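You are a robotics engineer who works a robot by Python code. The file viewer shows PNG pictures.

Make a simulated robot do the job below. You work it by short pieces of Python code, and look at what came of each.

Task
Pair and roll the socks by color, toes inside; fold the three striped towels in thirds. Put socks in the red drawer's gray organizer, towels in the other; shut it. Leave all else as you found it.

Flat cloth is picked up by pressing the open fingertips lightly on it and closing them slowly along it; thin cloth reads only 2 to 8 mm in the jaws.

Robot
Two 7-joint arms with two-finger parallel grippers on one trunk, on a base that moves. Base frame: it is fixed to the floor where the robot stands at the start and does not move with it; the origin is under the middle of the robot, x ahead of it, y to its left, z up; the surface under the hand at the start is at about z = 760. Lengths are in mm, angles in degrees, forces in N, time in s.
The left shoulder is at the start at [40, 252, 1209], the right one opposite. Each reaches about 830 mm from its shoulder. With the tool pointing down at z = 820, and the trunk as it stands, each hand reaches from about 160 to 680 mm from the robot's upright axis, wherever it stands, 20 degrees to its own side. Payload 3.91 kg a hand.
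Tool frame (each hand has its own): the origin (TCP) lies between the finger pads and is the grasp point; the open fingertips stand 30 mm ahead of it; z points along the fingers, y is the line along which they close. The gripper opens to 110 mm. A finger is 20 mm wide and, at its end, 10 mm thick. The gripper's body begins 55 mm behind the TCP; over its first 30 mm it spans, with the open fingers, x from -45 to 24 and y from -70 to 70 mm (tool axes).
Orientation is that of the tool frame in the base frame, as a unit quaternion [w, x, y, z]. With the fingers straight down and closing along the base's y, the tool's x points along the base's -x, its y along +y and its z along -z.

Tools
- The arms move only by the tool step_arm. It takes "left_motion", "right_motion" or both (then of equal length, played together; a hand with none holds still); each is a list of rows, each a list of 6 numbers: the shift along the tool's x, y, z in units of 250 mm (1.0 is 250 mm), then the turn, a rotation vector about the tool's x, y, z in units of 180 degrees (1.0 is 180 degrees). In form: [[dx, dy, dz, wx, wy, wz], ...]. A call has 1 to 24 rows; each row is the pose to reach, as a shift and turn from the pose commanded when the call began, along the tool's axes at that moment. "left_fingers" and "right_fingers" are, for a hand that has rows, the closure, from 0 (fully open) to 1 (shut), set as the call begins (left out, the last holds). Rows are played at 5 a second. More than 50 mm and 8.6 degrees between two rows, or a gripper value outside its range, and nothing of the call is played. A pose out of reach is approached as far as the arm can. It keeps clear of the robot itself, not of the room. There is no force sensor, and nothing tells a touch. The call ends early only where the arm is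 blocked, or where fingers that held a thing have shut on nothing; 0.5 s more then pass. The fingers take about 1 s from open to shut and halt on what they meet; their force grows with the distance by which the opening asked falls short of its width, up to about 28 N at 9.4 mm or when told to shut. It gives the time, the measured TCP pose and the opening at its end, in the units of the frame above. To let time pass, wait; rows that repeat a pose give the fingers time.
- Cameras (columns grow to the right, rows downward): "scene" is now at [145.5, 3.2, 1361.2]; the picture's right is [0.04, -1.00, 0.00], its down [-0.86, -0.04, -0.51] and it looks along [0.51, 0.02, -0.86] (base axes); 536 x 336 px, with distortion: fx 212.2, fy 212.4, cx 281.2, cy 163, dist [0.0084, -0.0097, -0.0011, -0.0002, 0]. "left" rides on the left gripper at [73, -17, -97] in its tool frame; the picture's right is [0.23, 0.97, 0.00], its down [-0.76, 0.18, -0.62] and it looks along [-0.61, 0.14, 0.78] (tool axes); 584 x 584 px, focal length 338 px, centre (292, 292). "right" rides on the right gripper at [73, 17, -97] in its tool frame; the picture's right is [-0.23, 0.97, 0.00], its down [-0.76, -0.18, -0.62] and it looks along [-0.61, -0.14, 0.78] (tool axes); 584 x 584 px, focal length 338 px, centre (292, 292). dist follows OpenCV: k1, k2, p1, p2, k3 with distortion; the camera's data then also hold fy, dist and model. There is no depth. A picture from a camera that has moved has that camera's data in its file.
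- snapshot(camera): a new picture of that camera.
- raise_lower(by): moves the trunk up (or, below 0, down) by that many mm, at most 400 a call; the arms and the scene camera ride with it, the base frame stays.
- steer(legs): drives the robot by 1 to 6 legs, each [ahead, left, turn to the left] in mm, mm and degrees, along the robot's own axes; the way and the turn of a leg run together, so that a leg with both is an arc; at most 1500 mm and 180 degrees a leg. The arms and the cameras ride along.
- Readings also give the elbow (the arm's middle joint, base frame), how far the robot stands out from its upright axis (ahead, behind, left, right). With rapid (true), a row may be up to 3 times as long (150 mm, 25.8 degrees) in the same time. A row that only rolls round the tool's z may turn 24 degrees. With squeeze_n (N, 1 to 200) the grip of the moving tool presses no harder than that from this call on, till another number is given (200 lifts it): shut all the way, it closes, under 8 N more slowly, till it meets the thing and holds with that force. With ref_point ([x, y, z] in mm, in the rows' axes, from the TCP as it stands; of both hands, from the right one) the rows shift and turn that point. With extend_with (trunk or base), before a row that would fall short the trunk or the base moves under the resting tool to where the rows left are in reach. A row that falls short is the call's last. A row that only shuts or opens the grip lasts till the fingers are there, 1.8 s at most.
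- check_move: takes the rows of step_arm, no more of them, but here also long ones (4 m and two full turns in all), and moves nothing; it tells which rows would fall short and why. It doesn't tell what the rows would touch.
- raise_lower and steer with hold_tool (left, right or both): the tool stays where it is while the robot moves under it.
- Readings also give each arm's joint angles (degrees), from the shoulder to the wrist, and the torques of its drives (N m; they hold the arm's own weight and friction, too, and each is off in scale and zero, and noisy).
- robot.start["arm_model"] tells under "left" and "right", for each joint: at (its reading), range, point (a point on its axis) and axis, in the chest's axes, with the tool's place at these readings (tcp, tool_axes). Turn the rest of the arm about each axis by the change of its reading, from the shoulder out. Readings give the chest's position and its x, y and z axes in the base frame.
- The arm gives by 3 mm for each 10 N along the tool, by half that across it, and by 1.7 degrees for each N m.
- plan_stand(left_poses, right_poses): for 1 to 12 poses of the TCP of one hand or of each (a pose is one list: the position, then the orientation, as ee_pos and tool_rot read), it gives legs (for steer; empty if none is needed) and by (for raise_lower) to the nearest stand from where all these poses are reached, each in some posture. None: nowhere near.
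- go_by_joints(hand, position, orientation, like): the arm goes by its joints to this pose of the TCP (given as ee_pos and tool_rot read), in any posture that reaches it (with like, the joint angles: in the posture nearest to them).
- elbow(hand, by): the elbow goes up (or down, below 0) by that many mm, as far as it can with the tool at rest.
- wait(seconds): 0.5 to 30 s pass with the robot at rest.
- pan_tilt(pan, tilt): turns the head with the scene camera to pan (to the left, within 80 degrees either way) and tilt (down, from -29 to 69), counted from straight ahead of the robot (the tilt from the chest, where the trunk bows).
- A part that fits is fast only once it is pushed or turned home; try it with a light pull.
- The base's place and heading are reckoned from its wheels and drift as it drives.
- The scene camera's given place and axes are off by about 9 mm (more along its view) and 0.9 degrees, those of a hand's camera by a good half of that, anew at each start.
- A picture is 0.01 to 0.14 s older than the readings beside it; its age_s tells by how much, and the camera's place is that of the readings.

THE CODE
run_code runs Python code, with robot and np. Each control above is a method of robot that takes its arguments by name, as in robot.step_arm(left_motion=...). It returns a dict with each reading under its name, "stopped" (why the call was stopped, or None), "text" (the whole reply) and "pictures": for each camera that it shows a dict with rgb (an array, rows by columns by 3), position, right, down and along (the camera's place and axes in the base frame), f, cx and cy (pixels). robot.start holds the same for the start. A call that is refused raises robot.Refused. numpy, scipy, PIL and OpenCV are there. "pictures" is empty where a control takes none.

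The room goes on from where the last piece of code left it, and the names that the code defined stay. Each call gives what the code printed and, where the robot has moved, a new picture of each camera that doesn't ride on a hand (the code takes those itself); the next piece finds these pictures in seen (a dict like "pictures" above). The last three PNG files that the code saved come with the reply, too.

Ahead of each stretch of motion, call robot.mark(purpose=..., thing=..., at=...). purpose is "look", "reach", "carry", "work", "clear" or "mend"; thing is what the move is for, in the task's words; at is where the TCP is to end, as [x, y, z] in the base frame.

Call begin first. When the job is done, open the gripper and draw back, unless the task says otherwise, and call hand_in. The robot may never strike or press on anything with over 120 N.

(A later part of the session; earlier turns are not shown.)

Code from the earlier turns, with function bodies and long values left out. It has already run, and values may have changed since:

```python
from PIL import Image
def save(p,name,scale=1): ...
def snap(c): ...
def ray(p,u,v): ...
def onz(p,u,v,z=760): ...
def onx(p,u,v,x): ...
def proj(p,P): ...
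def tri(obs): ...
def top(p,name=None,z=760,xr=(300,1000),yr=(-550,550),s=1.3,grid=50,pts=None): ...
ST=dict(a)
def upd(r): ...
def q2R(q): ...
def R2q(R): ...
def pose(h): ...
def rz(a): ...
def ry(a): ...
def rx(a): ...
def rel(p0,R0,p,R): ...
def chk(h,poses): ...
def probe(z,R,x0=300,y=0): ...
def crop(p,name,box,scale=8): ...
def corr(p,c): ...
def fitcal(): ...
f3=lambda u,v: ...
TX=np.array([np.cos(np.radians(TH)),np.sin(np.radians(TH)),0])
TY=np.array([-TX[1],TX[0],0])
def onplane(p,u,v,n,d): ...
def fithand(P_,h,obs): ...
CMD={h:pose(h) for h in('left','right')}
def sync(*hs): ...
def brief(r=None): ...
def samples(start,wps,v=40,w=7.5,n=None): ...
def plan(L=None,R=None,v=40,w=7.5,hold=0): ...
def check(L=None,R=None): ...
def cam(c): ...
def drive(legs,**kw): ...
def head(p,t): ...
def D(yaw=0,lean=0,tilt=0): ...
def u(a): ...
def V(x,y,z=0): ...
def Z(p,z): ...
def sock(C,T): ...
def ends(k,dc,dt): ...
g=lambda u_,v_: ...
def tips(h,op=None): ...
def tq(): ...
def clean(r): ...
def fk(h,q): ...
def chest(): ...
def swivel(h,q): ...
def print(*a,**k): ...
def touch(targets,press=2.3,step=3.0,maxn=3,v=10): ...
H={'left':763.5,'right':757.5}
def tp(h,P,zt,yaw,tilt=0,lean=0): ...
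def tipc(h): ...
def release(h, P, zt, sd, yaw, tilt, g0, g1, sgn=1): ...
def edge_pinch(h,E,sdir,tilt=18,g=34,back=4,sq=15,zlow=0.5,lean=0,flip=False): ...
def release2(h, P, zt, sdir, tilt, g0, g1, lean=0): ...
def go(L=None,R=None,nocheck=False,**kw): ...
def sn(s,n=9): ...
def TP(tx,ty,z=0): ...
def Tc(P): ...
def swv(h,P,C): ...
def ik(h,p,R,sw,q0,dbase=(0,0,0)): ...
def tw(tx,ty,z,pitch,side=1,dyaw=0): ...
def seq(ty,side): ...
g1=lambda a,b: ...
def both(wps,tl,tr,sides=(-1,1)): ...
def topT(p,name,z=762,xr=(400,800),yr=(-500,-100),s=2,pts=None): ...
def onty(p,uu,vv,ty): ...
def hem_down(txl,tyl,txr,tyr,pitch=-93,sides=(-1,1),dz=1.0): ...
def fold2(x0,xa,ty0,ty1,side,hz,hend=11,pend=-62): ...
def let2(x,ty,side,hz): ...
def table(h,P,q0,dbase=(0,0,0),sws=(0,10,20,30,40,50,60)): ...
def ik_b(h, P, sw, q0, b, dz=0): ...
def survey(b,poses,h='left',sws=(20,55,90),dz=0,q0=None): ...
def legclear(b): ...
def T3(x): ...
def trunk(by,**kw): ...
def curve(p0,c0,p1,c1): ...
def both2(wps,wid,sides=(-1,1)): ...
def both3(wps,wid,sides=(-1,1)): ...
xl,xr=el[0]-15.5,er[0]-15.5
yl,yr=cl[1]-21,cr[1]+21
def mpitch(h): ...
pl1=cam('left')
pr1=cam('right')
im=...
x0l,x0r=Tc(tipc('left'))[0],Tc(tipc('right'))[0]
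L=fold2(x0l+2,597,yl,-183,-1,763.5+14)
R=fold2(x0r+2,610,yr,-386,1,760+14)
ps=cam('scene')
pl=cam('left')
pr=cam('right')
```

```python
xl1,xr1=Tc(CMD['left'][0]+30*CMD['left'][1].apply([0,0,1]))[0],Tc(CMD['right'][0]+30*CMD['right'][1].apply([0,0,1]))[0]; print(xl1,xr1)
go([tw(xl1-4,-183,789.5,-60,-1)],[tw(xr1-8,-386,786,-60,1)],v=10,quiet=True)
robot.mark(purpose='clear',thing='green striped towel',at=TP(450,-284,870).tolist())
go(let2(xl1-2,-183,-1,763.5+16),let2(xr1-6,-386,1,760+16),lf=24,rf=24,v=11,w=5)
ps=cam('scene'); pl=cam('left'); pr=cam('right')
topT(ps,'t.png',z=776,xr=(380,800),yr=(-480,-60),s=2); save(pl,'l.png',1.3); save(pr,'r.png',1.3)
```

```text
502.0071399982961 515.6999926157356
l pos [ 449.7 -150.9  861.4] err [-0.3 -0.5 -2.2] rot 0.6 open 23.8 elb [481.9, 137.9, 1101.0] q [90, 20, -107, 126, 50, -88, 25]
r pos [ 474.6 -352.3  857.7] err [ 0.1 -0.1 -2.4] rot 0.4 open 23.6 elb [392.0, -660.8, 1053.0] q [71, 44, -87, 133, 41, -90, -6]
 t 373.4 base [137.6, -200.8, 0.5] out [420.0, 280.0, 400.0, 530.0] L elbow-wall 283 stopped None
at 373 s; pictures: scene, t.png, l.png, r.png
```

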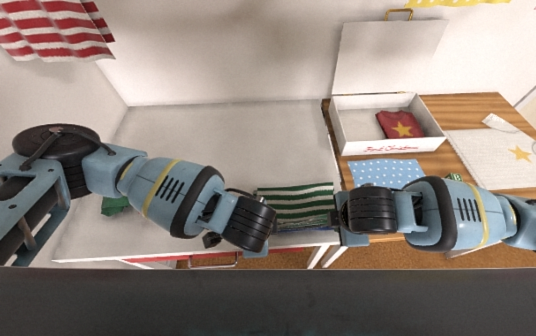

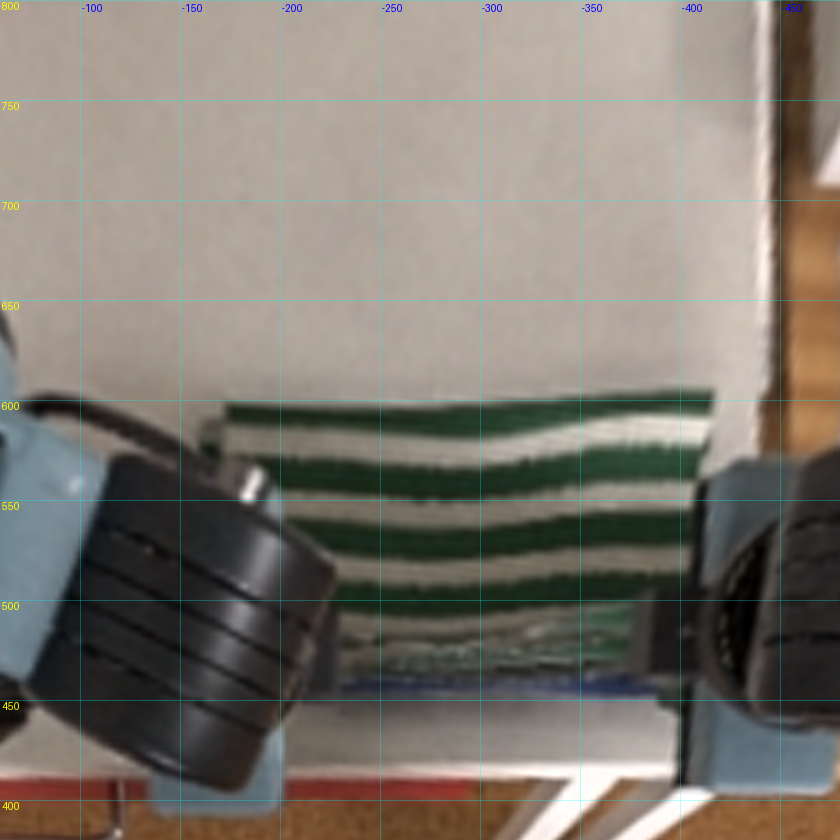

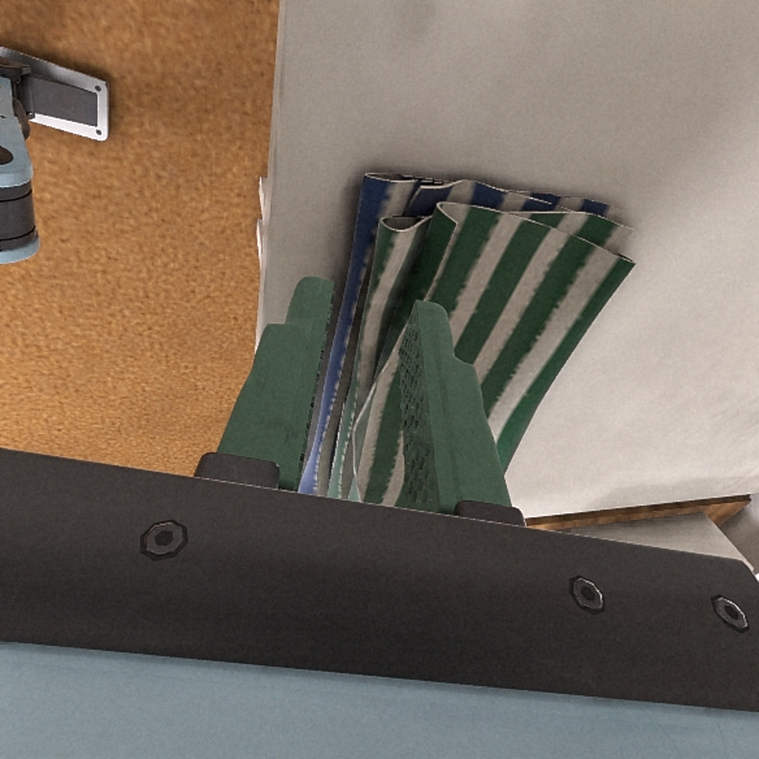

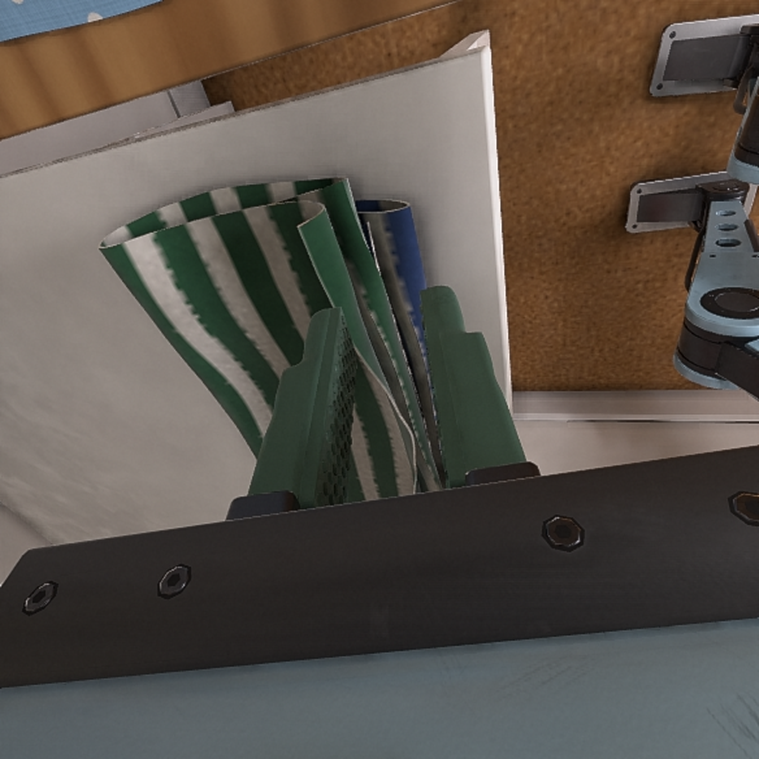

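```python
crop(ps,'s.png',(240,170,350,245),9)
for z in(790,800): 
    print('L curl tip',Tc(onz(pl,*g(456,222),z)).round(0),'bend',Tc(onz(pl,*g(438,204),z-5)).round(0),'loop',Tc(onz(pl,*g(380,222),z-8)).round(0))
    print('R curl tip',Tc(onz(pr,*g(298,225),z)).round(0),'bend',Tc(onz(pr,*g(324,205),z-8)).round(0),'loop',Tc(onz(pr,*g(348,180),z-12)).round(0))
crop(pl,'l.png',(250,110,500,300),4); crop(pr,'r.png',(60,110,340,300),4)
```

```text
L curl tip [ 485. -165.  790.] bend [ 478. -161.  785.] loop [ 458. -172.  782.]
R curl tip [ 493. -408.  790.] bend [ 484. -412.  782.] loop [ 473. -418.  778.]
L curl tip [ 480. -162.  800.] bend [ 473. -158.  795.] loop [ 455. -168.  792.]
R curl tip [ 488. -412.  800.] bend [ 479. -415.  792.] loop [ 469. -420.  788.]
at 373 s; pictures: s.png, l.png, r.png
```

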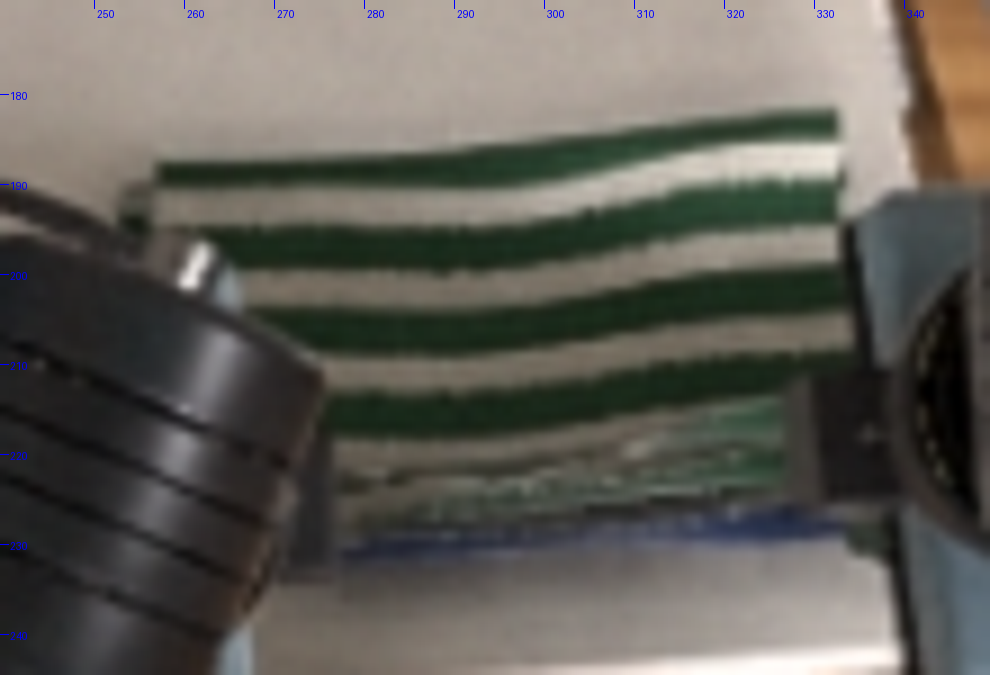

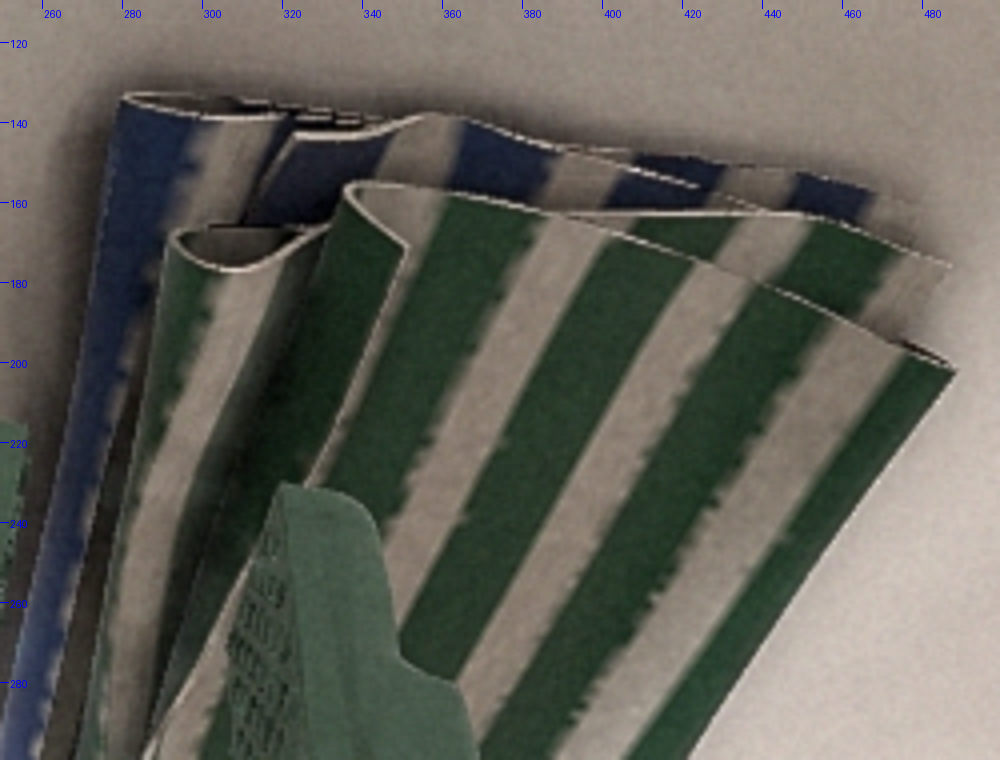

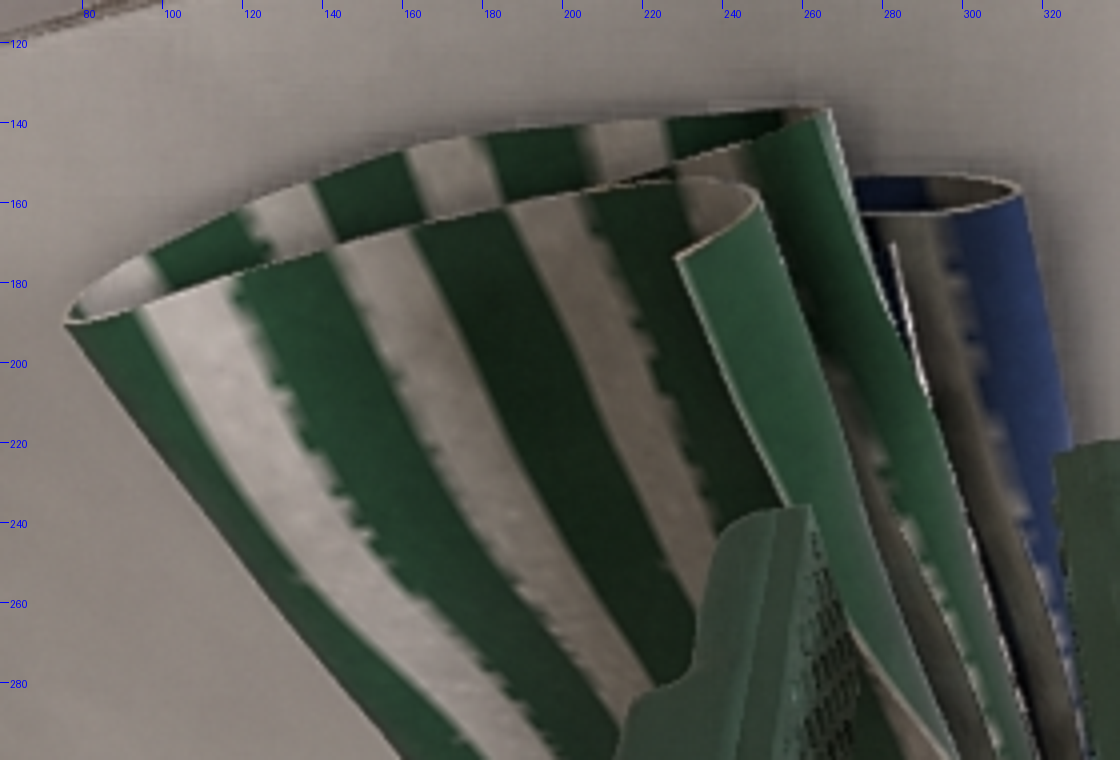

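```python
robot.mark(purpose='work',thing='green striped towel',at=TP(508,-287,797).tolist())
go([tw(498,-186,812,-88,-1),tw(505,-186,796,-90,-1),tw(505,-186,769.5,-90,-1)],[tw(506,-390,809,-88,1),tw(513,-390,793,-90,1),tw(513,-390,766.5,-90,1)],lf=0,rf=0,v=14,w=6)
print(ST['left_joint torques'],ST['right_joint torques'])
pl=cam('left'); pr=cam('right'); crop(pl,'l.png',(150,110,440,330),3); crop(pr,'r.png',(150,110,440,330),3)
```

```text
l pos [ 517.7 -149.2  798.2] err [ 0.4 -0.7 -1.3] rot 0.2 open 0.0 elb [473.9, 140.8, 1084.0] q [87, 20, -104, 101, 65, -74, 1]
r pos [ 540.1 -351.   794.8] err [-0.1  0.4 -1.7] rot 0.6 open 0.0 elb [413.9, -626.0, 1042.2] q [72, 37, -84, 106, 57, -83, -24]
 t 375.7 base [137.6, -200.8, 0.5] out [460.0, 280.0, 400.0, 490.0] L elbow-wall 279 stopped None
[19.39, 1.99, 4.56, 1.86, -0.11, -0.04, 0.0] [13.96, 1.74, 7.2, 3.12, 0.11, 0.07, -0.09]
at 376 s; pictures: scene, l.png, r.png
```

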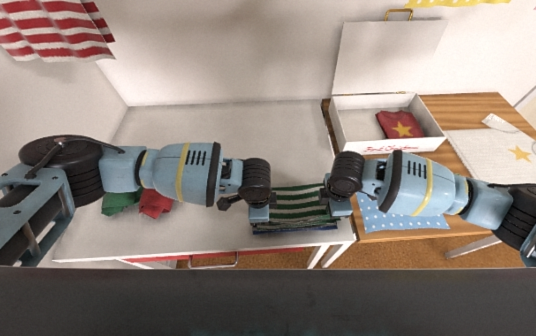

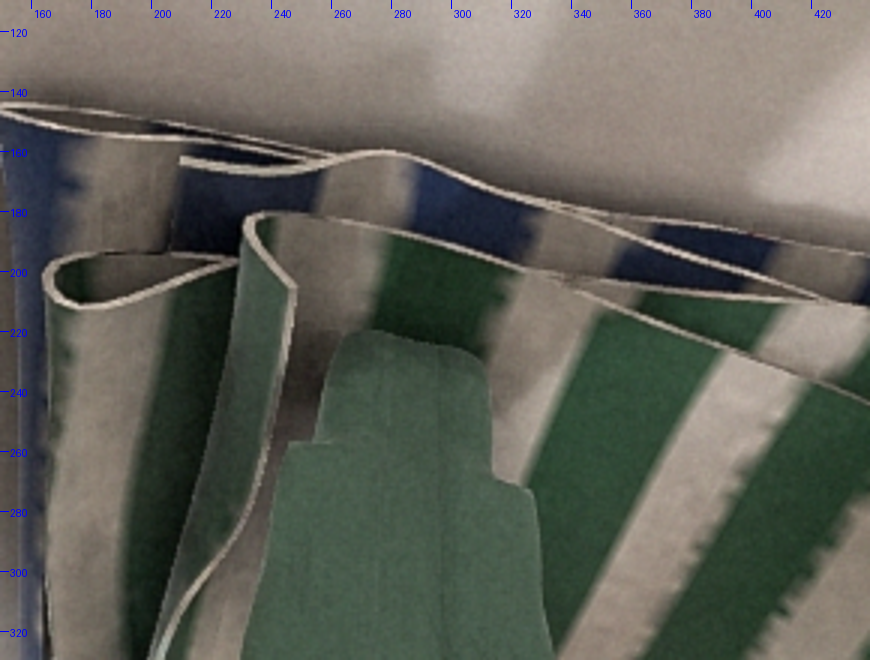

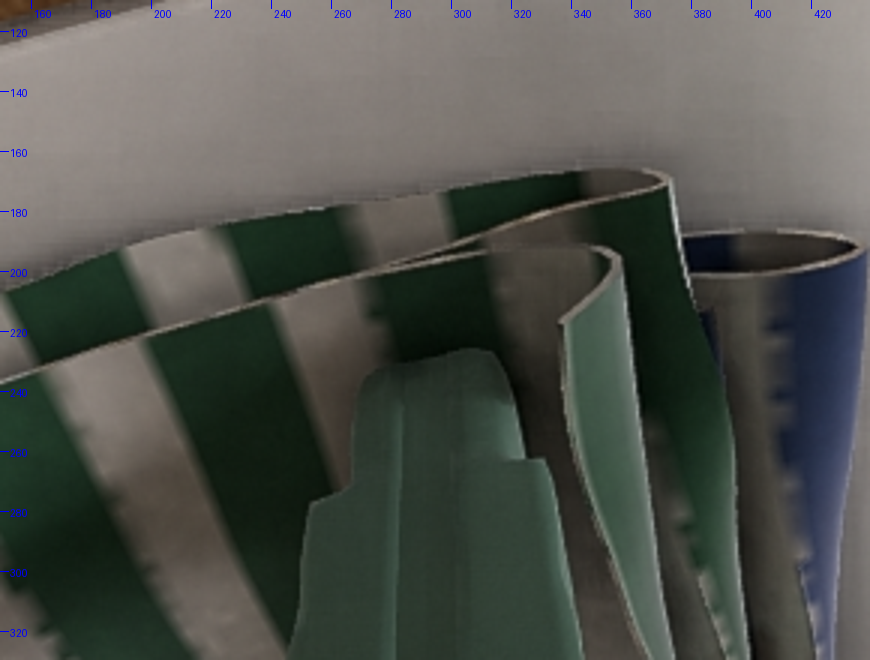

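```python
go([tw(505,-186,767,-90,-1)],[tw(513,-390,764.5,-90,1)],v=5)
go([tw(484,-186,767,-90,-1)],[tw(492,-390,764.5,-90,1)],lf=42,rf=42,v=7,hold=1)
pl1=cam('left'); pr1=cam('right')
robot.mark(purpose='clear',thing='green striped towel',at=TP(490,-287,860).tolist())
go([tw(486,-186,830,-86,-1)],[tw(494,-390,827,-86,1)],v=25)
ps=cam('scene'); pl=cam('left'); pr=cam('right')
im=np.vstack([np.hstack([p['rgb'][110:330,130:450] for p in (pl1,pr1)]),np.hstack([pl['rgb'][110:330,180:500],pr['rgb'][110:330,80:400]])]); Image.fromarray(im).resize((1280,880),Image.BICUBIC).save('h.png')
topT(ps,'t.png',z=776,xr=(380,800),yr=(-480,-60),s=2)
```

```text
l pos [ 517.5 -148.9  797.1] err [ 0.2 -0.4  0.1] rot 0.2 open 0.0 elb [473.9, 140.1, 1084.1] q [87, 20, -104, 101, 65, -74, 1]
r pos [ 540.  -351.3  793. ] err [-0.2  0.1 -1.5] rot 0.7 open 0.0 elb [413.2, -626.1, 1041.1] q [71, 37, -84, 106, 57, -82, -24]
 t 376.2 base [137.6, -200.8, 0.5] out [460.0, 280.0, 400.0, 490.0] L elbow-wall 280 stopped None
l pos [ 498.1 -151.4  797.5] err [ 1.8 -1.3  0.5] rot 0.4 open 41.5 elb [471.8, 142.1, 1080.2] q [86, 20, -105, 105, 63, -75, 5]
r pos [ 520.3 -351.8  793.8] err [ 1.1  1.1 -0.7] rot 0.5 open 41.8 elb [408.0, -634.1, 1042.0] q [71, 38, -86, 110, 56, -82, -21]
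 t 377.2 base [137.6, -200.8, 0.5] out [440.0, 280.0, 400.0, 500.0] L elbow-wall 278 stopped None
l pos [ 496.4 -150.6  857.8] err [ 0.2 -0.5 -2.1] rot 0.4 open 42.1 elb [482.1, 149.8, 1111.9] q [92, 22, -102, 114, 64, -81, 10]
r pos [ 518.8 -353.4  854.3] err [-0.3 -0.5 -2.6] rot 0.4 open 41.8 elb [413.1, -647.1, 1064.1] q [75, 41, -83, 120, 57, -88, -17]
 t 378.3 base [137.6, -200.8, 0.5] out [430.0, 280.0, 410.0, 520.0] L elbow-wall 271 stopped None
at 378 s; pictures: scene, h.png, t.png
```

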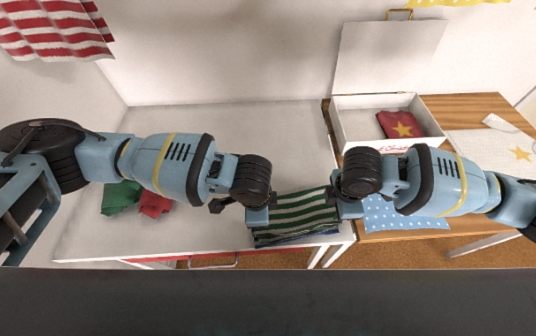

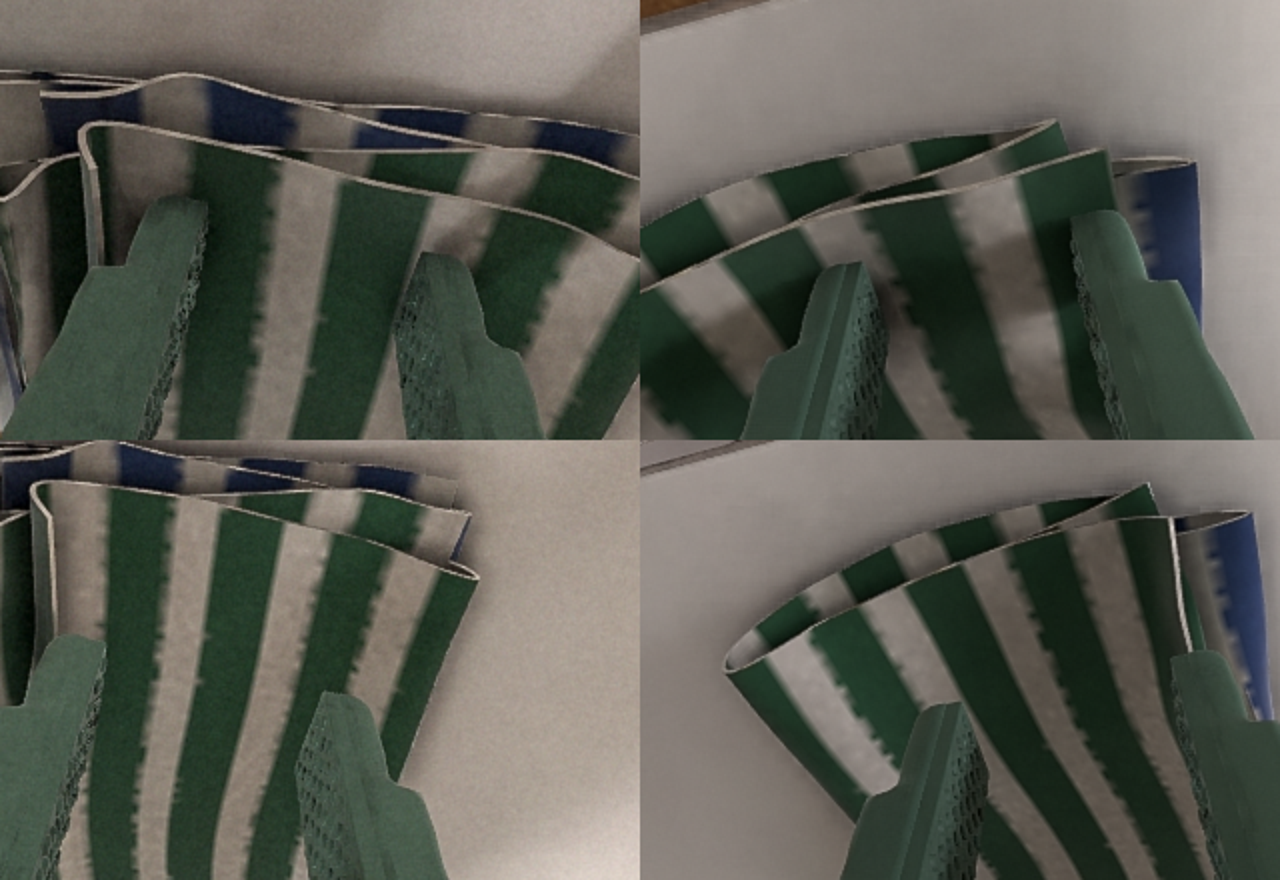

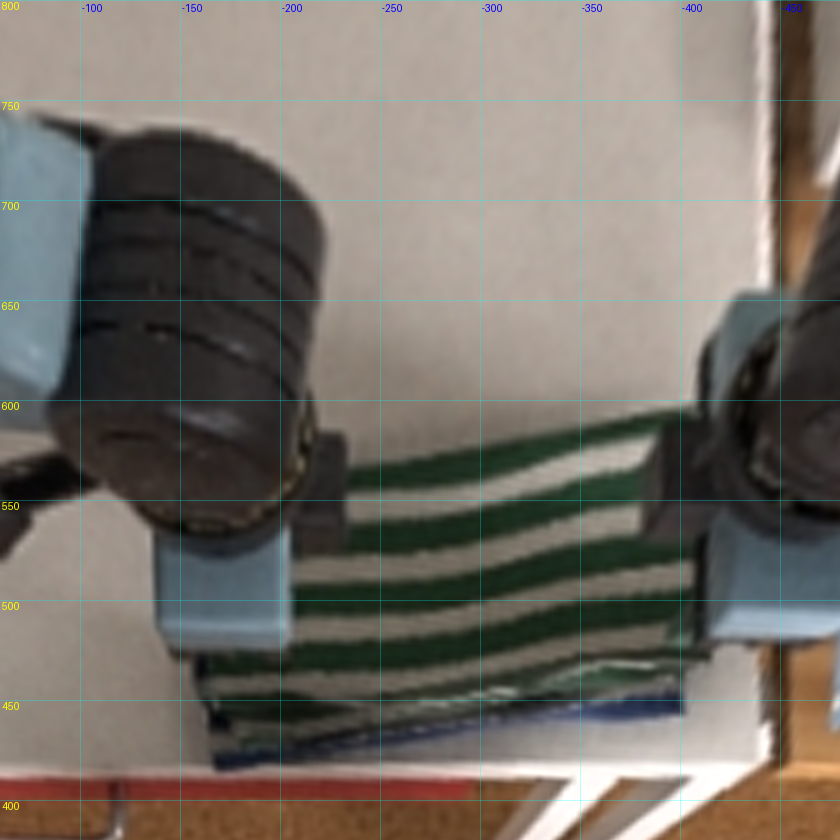

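```python
best=[]
for dy in (35,):
  GL=tw(780,333,1128,45,-1,dy); 
  for dyr in (15,35):
    GR=tw(780,147,1125,45,1,dyr)
    for x in(140,180,220):
      for y in(-140,-100,-60):
        for th in(10,20,30,40):
            b=(x,y,th)
            if legclear(b)[0]<20: continue
            qr,er,_=ik_b('right',GR,60,[80,-5,-80,60,-80,-70,20],b)
            if er>1 or qr[1]<-12 or qr[3]<35: continue
            ql,el_,e30=ik_b('left',GL,25,[40,13,-30,91,-123,-43,37],b)
            if el_>1 or ql[3]<35: continue
            _,_,e60=ik_b('left',GL,55,ql,b); _,_,e90=ik_b('left',GL,90,ql,b)
            print(b,dyr,'leg',legclear(b),'wall',[round(385-e@TY) for e in(e30,e60,e90)],'L',np.round(ql).astype(int).tolist(),'R',np.round(qr).astype(int).tolist())
```

```text
(140, -60, 20) 15 leg [105, 157] wall [125, 76, 52] L [62, 4, -30, 54, -123, -55, 38] R [75, -6, -75, 48, -90, -72, 34]
(180, -140, 30) 15 leg [42, 206] wall [188, 154, 135] L [69, 0, -30, 40, -132, -54, 54] R [76, -6, -75, 47, -86, -78, 27]
(180, -100, 30) 15 leg [77, 186] wall [160, 118, 96] L [66, -1, -33, 47, -128, -54, 47] R [73, 3, -74, 62, -86, -78, 21]
(180, -60, 20) 15 leg [92, 119] wall [113, 49, 16] L [54, 8, -29, 69, -120, -52, 32] R [73, -3, -77, 59, -87, -75, 26]
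(180, -60, 30) 15 leg [112, 166] wall [133, 87, 64] L [63, -3, -36, 52, -124, -55, 40] R [70, 10, -73, 73, -86, -78, 17]
(220, -140, 30) 15 leg [22, 172] wall [176, 121, 90] L [60, 6, -29, 59, -128, -49, 47] R [74, -5, -77, 56, -85, -81, 20]
(220, -140, 40) 15 leg [32, 221] wall [202, 174, 157] L [71, -8, -35, 35, -135, -55, 58] R [70, 9, -73, 71, -84, -85, 11]
(220, -100, 20) 15 leg [41, 95] wall [133, 59, 18] L [48, 13, -23, 78, -120, -47, 33] R [74, -11, -81, 54, -86, -79, 24]
(220, -100, 30) 15 leg [57, 152] wall [148, 89, 56] L [58, 4, -32, 64, -124, -50, 40] R [71, 3, -77, 69, -85, -82, 15]
(220, -100, 40) 15 leg [63, 195] wall [173, 135, 114] L [67, -8, -38, 44, -130, -54, 50] R [67, 16, -72, 82, -85, -85, 8]
(220, -60, 20) 15 leg [78, 81] wall [106, 29, -10] L [47, 12, -27, 81, -117, -49, 27] R [72, -2, -80, 67, -86, -79, 19]
(220, -60, 30) 15 leg [92, 132] wall [121, 59, 26] L [56, 3, -36, 67, -121, -51, 34] R [69, 10, -76, 80, -85, -82, 12]
(220, -60, 40) 15 leg [94, 169] wall [146, 102, 79] L [64, -9, -42, 50, -126, -54, 43] R [63, 22, -70, 91, -86, -85, 6]
(140, -100, 20) 35 leg [68, 170] wall [151, 106, 82] L [64, 6, -27, 50, -127, -54, 44] R [77, -7, -73, 41, -103, -61, 58]
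(140, -60, 20) 35 leg [105, 157] wall [125, 76, 52] L [62, 4, -30, 54, -123, -55, 38] R [74, 2, -72, 56, -101, -60, 53]
(180, -140, 30) 35 leg [42, 206] wall [188, 154, 135] L [69, 0, -30, 40, -132, -54, 54] R [73, 4, -73, 59, -95, -64, 42]
(180, -100, 20) 35 leg [54, 133] wall [140, 78, 44] L [55, 10, -25, 66, -123, -50, 38] R [74, -3, -76, 55, -98, -62, 48]
(180, -100, 30) 35 leg [77, 186] wall [160, 118, 96] L [66, -1, -33, 47, -128, -54, 47] R [70, 11, -71, 70, -94, -63, 38]
(180, -60, 10) 35 leg [60, 82] wall [102, 25, -16] L [44, 16, -18, 82, -117, -50, 26] R [75, -10, -79, 50, -102, -60, 55]
(180, -60, 20) 35 leg [92, 119] wall [113, 49, 16] L [54, 8, -29, 69, -120, -52, 32] R [72, 5, -75, 66, -97, -61, 44]
(180, -60, 30) 35 leg [112, 166] wall [133, 87, 64] L [63, -3, -36, 52, -124, -55, 40] R [67, 18, -69, 80, -94, -62, 36]
(220, -140, 30) 35 leg [22, 172] wall [176, 121, 90] L [60, 6, -29, 59, -128, -49, 47] R [72, 5, -75, 67, -92, -67, 34]
(220, -140, 40) 35 leg [32, 221] wall [202, 174, 157] L [71, -8, -35, 35, -135, -55, 58] R [67, 18, -70, 80, -90, -69, 26]
(220, -100, 20) 35 leg [41, 95] wall [133, 59, 18] L [48, 13, -23, 78, -120, -47, 33] R [72, -1, -78, 64, -94, -64, 39]
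(220, -100, 30) 35 leg [57, 152] wall [148, 89, 56] L [58, 4, -32, 64, -124, -50, 40] R [69, 12, -74, 77, -92, -66, 31]
(220, -100, 40) 35 leg [63, 195] wall [173, 135, 114] L [67, -8, -38, 44, -130, -54, 50] R [63, 24, -68, 89, -90, -68, 24]
(220, -60, 10) 35 leg [53, 89] wall [98, 11, -36] L [37, 18, -16, 92, -115, -48, 23] R [73, -7, -81, 61, -98, -62, 46]
(220, -60, 20) 35 leg [78, 81] wall [106, 29, -10] L [47, 12, -27, 81, -117, -49, 27] R [70, 6, -77, 75, -94, -63, 36]
(220, -60, 30) 35 leg [92, 132] wall [121, 59, 26] L [56, 3, -36, 67, -121, -51, 34] R [66, 18, -72, 86, -92, -65, 29]
(220, -60, 40) 35 leg [94, 169] wall [146, 102, 79] L [64, -9, -42, 50, -126, -54, 43] R [59, 30, -65, 97, -91, -67, 23]
at 378 s; pictures: none, as the robot has not moved
```

```python
save(pl,'l.png',1.3); save(pr,'r.png',1.3)
print(robot.start['text'] if 'text' in robot.start else robot.start.keys())
```

```text
clock: 0.0
left_ee_pos: [548.9, 269.1, 822.5]
left_tool_rot: [0.002, -0.002, 1.0, -0.001]
left_opening: 110.0
left_joint angles: [54.1, 16.9, -21.4, 74.8, 26.5, -103.8, 15.8]
left_joint torques: [21.77, 4.04, 1.1, 4.02, -0.06, -0.22, 0.06]
left_elbow: [250.9, 338.0, 965.1]
right_ee_pos: [541.3, -254.4, 901.3]
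right_tool_rot: [0.0, -0.001, 1.0, -0.002]
right_opening: 110.0
right_joint angles: [72.8, 34.7, -54.3, 84.4, 59.8, -99.4, 37.9]
right_joint torques: [18.3, 2.58, 8.01, 2.97, 0.19, -0.05, -0.13]
right_elbow: [284.0, -422.1, 1057.0]
trunk travel left (down, up): [-464.0, 50.0]
robot x, y, heading: [-0.9, 2.5, 0.1]
stands out: [600.0, 280.0, 410.0, 500.0]
chest position: [21.2, 0.0, 1215.1]
chest axes: [[0.9498, 0.0, -0.3127], [0.0, 1.0, 0.0], [0.3127, 0.0, 0.9498]]
head pan, tilt: [2.5, 59.4]
at 378 s; pictures: l.png, r.png
```

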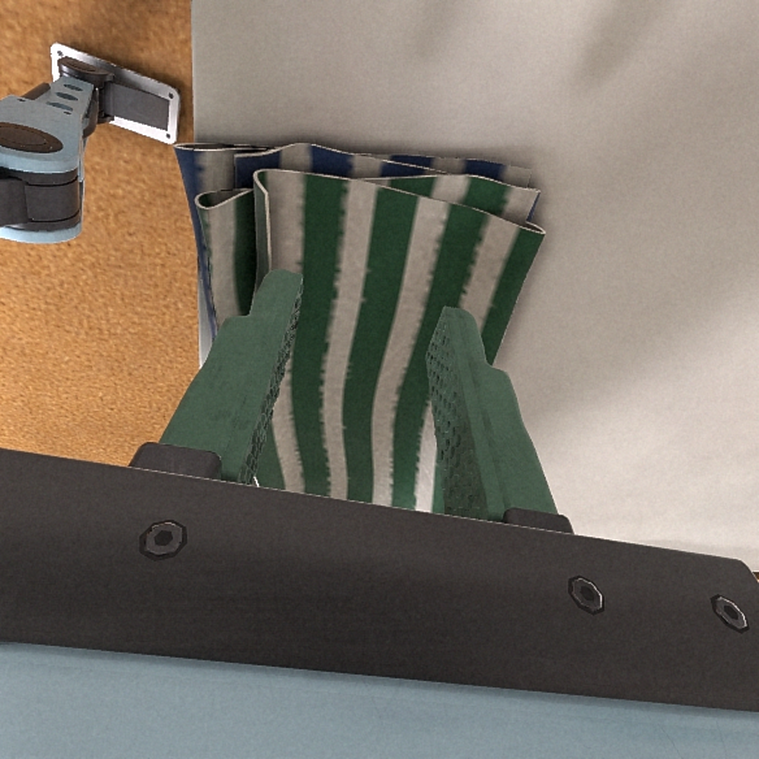

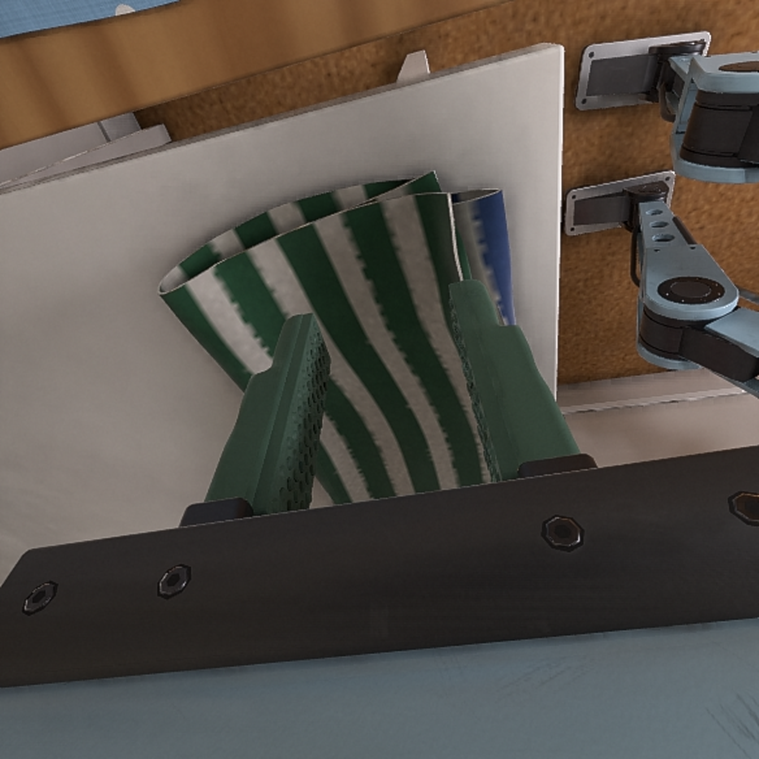

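```python
b0=np.array(ST['robot x, y, heading'][:2]+[0])
for nm,p,uvs in(('R1',pr,[(584,47),(578,108),(710,33)]),('R2',pr,[(569,192),(567,234),(674,172)]),('L',pl,[(180,92),(176,142),(53,44)])):
    print(nm,[(onz(p,*g(*uv),12)-b0).round(0) for uv in uvs])
print('knee',[(onz(pr,*g(642,335),z)-b0).round(0) for z in(300,400,500)])
print('knee R',[(onz(pr,*g(672,170),z)-b0).round(0) for z in(300,400,500)])
print('knee via left',[(onz(pl,*g(84,200),z)-b0).round(0) for z in(300,400,500)])
print('leg',onz(pr,*g(420,55),0).round(0),onz(pr,*g(165,133),0).round(0))
```

```text
R1 [array([ 100., -149.,   12.]), array([ 99., -62.,  12.]), array([ -92., -138.,   12.])]
R2 [array([99., 83., 12.]), array([ 93., 169.,  12.]), array([-90.,  71.,  12.])]
L [array([ 96., -70.,  12.]), array([  92., -153.,   12.]), array([-98., -62.,  12.])]
knee [array([ 37., 238., 300.]), array([ 88., 166., 400.]), array([139.,  94., 500.])]
knee R [array([ 53., -23., 300.]), array([102., -55., 400.]), array([150., -86., 500.])]
knee via left [array([  52., -179.,  300.]), array([  95., -133.,  400.]), array([139., -87., 500.])]
leg [ 507. -379.    0.] [1014. -330.    0.]
at 378 s; pictures: none, as the robot has not moved
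```

```python
BR=(180,-130,30)
def from_stand(P,b):
    b0=ST['robot x, y, heading']; Rb=rz(b[2]-b0[2])
    return (Rb.inv().apply(P[0]-V(b[0],b[1],0))+V(b0[0],b0[1],0),Rb.inv()*P[1])
def at_stand(p,b):
    b0=ST['robot x, y, heading']; return rz(b[2]-b0[2]).apply(np.array(p)-V(b0[0],b0[1],0))+V(b[0],b[1],0)
def legs_to(b):
    b0=ST['robot x, y, heading']; d=rz(-b0[2]).apply(V(b[0]-b0[0],b[1]-b0[1],0)); t=np.radians(b[2]-b0[2])
    if abs(t)>1e-3:
        d=rz(-np.degrees(t)/2).apply(d)*(t/2)/np.sin(t/2)
    return [[float(d[0]),float(d[1]),float(np.degrees(t))]]
AL=from_stand(tw(690,285,1040,40,-1,35),BR); AR=from_stand(tw(690,105,1037,40,1,20),BR)
print(AL[0],AR[0],legs_to(BR))
robot.mark(purpose='reach',thing='red striped towel',at=((AL[0]+AR[0])/2).tolist())
go([tw(620,-150,920,-30,-1),AL],[tw(620,-340,917,-30,1),AR],lf=44,rf=44,v=40,w=8)
print('elbow wall at the stand',385-at_stand(ST['left_elbow'],BR)@TY,swivel('left',ST['left_joint angles']))
```

```text
[ 767.91220792  -40.10302838 1020.71637171] [ 690.75749131 -196.84297748 1017.71637171] [[60.19224965153533, 57.790636789250506, 29.500000000000004]]
l pos [ 766.9  -40.4 1020.3] err [-1.  -0.3 -0.4] rot 0.5 open 45.1 elb [475.9, 132.0, 1081.9] q [88, 18, -116, 70, -54, -100, 40]
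r pos [ 689.9 -195.1 1015.1] err [-0.9  1.7 -2.6] rot 0.3 open 44.8 elb [461.1, -447.2, 1025.1] q [76, 4, -104, 72, -68, -100, 22]
 t 382.0 base [137.6, -200.8, 0.5] out [680.0, 280.0, 410.0, 320.0] L elbow-wall 288 stopped None
elbow wall at the stand 82.37991981115903 (106, 160)
at 382 s; pictures: scene
```

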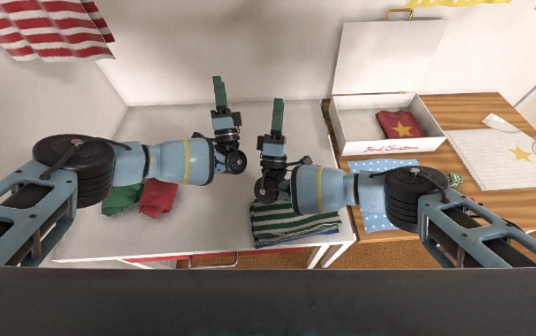

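```python
upd(robot.elbow(hand='left',by=-165)); sync()
w=385-at_stand(ST['left_elbow'],BR)@TY; print('elbow wall at the stand',w,swivel('left',ST['left_joint angles']))
if w>110:
    robot.mark(purpose='reach',thing='red striped towel',at=TP(670,195,1020).tolist())
    drive(legs_to(BR))
ps=cam('scene'); pl=cam('left'); pr=cam('right')
save(ps,'s.png',2); save(pl,'l.png',1.3); save(pr,'r.png',1.3)
print(Tc(tipc('left')+V(0,0,H['left'])),Tc(tipc('right')+V(0,0,H['right'])))
```

```text
elbow wall at the stand 196.65907199310593 (21, 161)
l pos [ 650.1  318.4 1020.7] err [0. 0. 0.] rot 0.0 open 45.1 elb [231.0, 206.1, 920.1] q [44, 5, -32, 71, -127, -52, 40]
r pos [ 659.7  146.3 1015.5] err [0. 0. 0.] rot 0.0 open 44.8 elb [584.0, -184.9, 1025.0] q [76, 5, -103, 72, -68, -100, 22]
 t 386.7 base [181.2, -129.3, 29.9] out [680.0, 280.0, 340.0, 320.0] L elbow-wall 196 stopped None
[ 690.39231517  283.00020226 1040.16372334] [ 690.25348426  105.35659713 1034.80545721]
at 387 s; pictures: scene, s.png, l.png, r.png
```

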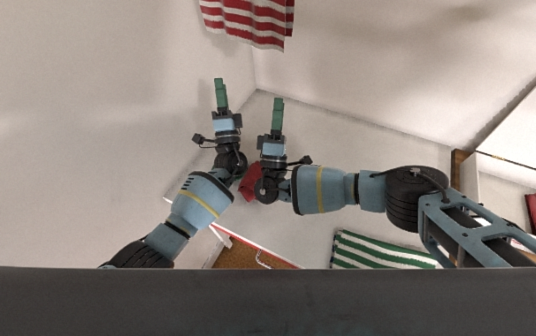

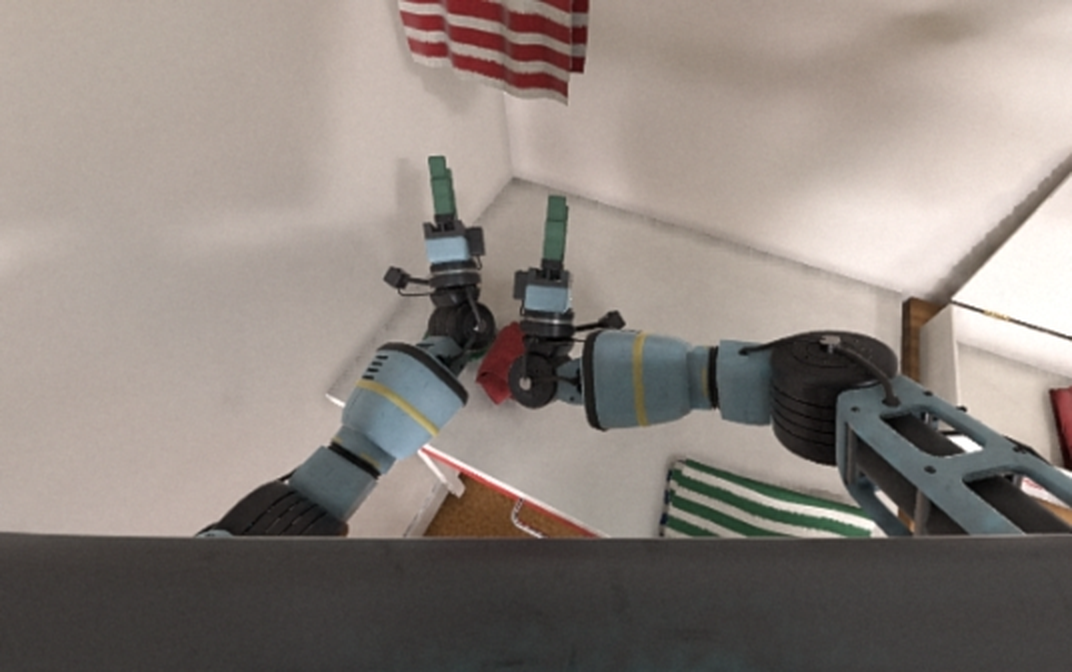

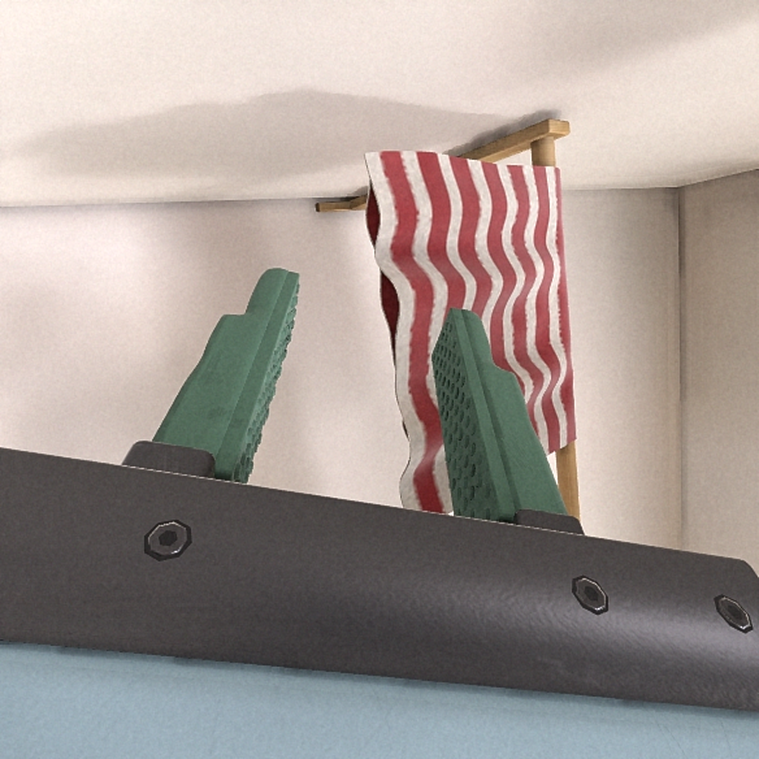

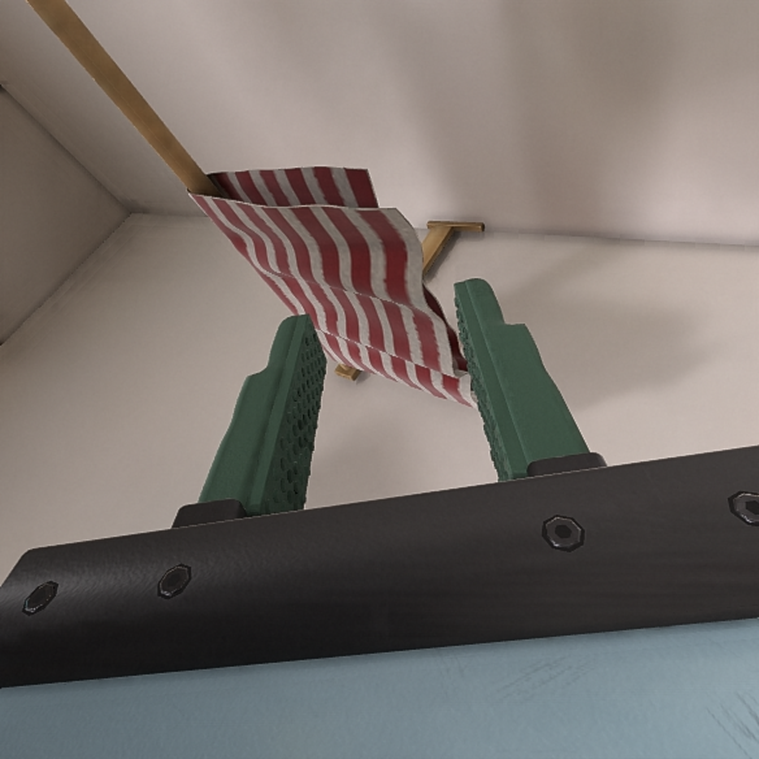

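```python
crop(ps,'s.png',(190,10,310,60),9); crop(pl,'l.png',(255,95,345,405),4); crop(pr,'r.png',(250,110,385,330),5)
for nm,o in dict(FL=[(pl,*g(365,153)),(ps,206.5,31),(pr,*g(474,406))],FR=[(pr,*g(395,208)),(ps,283.5,52)],BR=[(pr,*g(369,169)),(ps,291.5,36)]).items():
    P,e=tri(o); print(nm,Tc(P).round(1),e)
```

```text
FL [ 766.8  354.9 1115.7] [2.9, 2.4, 1.7]
FR [ 776.8  136.5 1103.8] [2.0, 2.0]
BR [ 798.6  127.7 1133.1] [3.3, 3.3]
at 387 s; pictures: s.png, l.png, r.png
```

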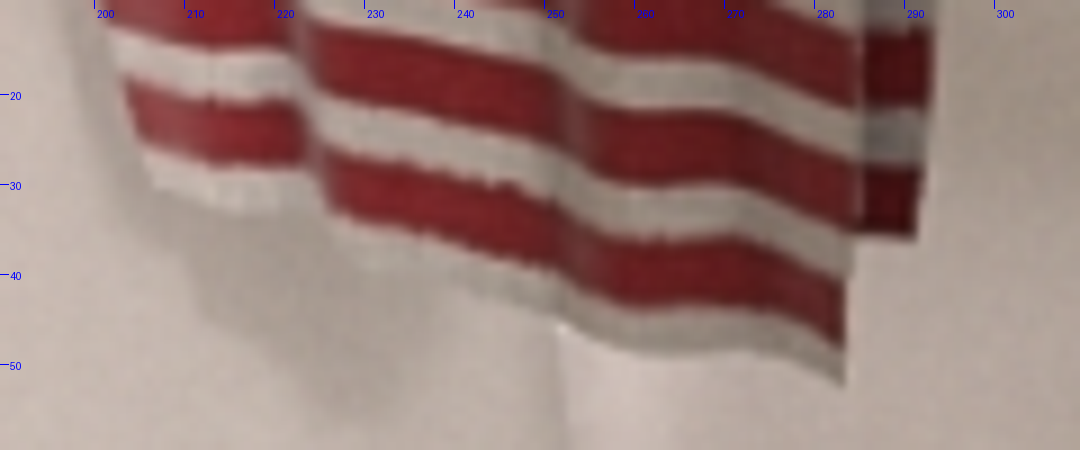

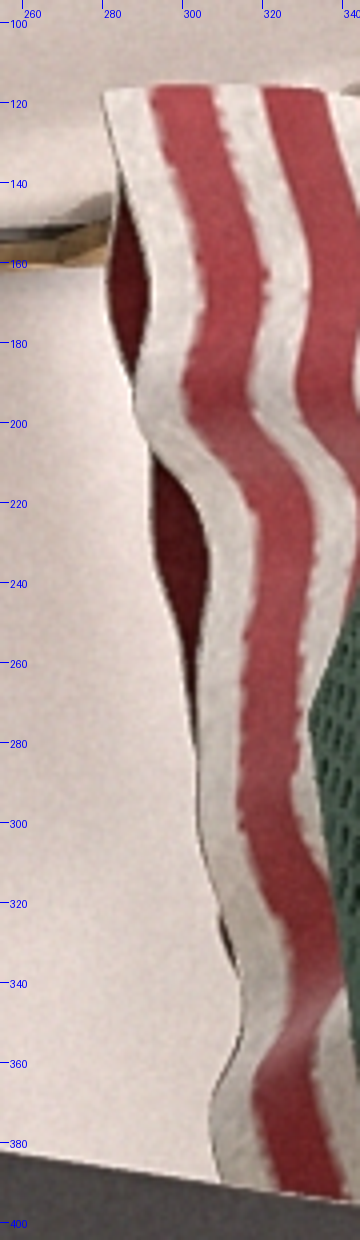

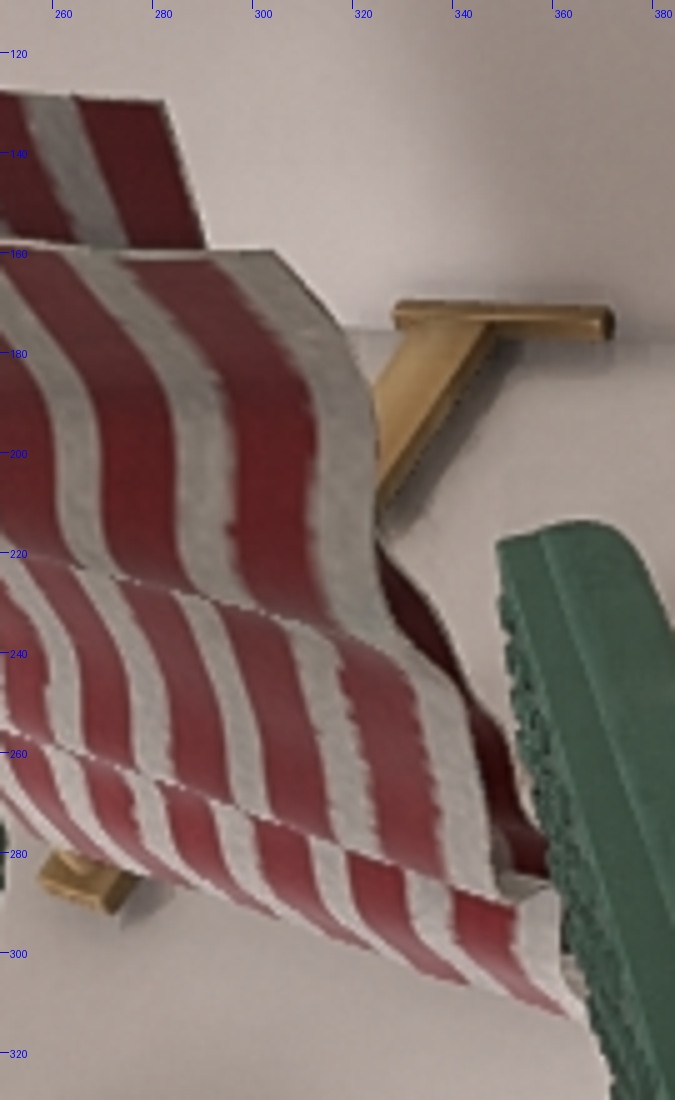

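```python
pl0,pr0=pl,pr
for uv in((280,118),(286,145),(292,168),(288,195),(298,213),(306,232),(303,280)): print('Lhem',uv,Tc(onz(pl,*uv,1114)).round(0))
for uv in((304,160),(316,174),(323,190),(325,215),(326,230),(340,247)): print('Rhem',uv,Tc(onz(pr,*uv,1104)).round(0))
robot.mark(purpose='reach',thing='red striped towel',at=TP(745,230,1090).tolist())
go([tw(745,315,1095,45,-1,35),tw(764,326,1112,45,-1,35)],[tw(752,143,1085,45,1,20),tw(774,151,1102,45,1,20)],v=22)
pl=cam('left'); pr=cam('right'); ps=cam('scene')
crop(pl,'l.png',(170,90,370,390),4); crop(pr,'r.png',(220,90,420,390),4); crop(ps,'s.png',(170,10,320,130),7)
```

```text
Lhem (280, 118) [ 764.  356. 1114.]
Lhem (286, 145) [ 762.  339. 1114.]
Lhem (292, 168) [ 760.  324. 1114.]
Lhem (288, 195) [ 769.  308. 1114.]
Lhem (298, 213) [ 761.  294. 1114.]
Lhem (306, 232) [ 756.  281. 1114.]
Lhem (303, 280) [ 768.  246. 1114.]
Rhem (304, 160) [ 777.  139. 1104.]
Rhem (316, 174) [ 781.  155. 1104.]
Rhem (323, 190) [ 780.  170. 1104.]
Rhem (325, 215) [ 771.  188. 1104.]
Rhem (326, 230) [ 765.  199. 1104.]
Rhem (340, 247) [ 769.  227. 1104.]
l pos [ 722.   368.9 1090.2] err [ 0.4  1.2 -0.6] rot 0.3 open 45.1 elb [316.0, 233.0, 993.0] q [64, 2, -34, 48, -128, -55, 49]
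r pos [ 741.6  198.7 1079.4] err [ 0.1  0.1 -1.4] rot 0.2 open 44.8 elb [579.0, -139.0, 1063.0] q [83, -2, -98, 51, -67, -88, 33]
 t 389.2 base [181.3, -129.1, 29.9] out [760.0, 280.0, 320.0, 310.0] L elbow-wall 176 stopped None
at 389 s; pictures: scene, l.png, r.png, s.png
```

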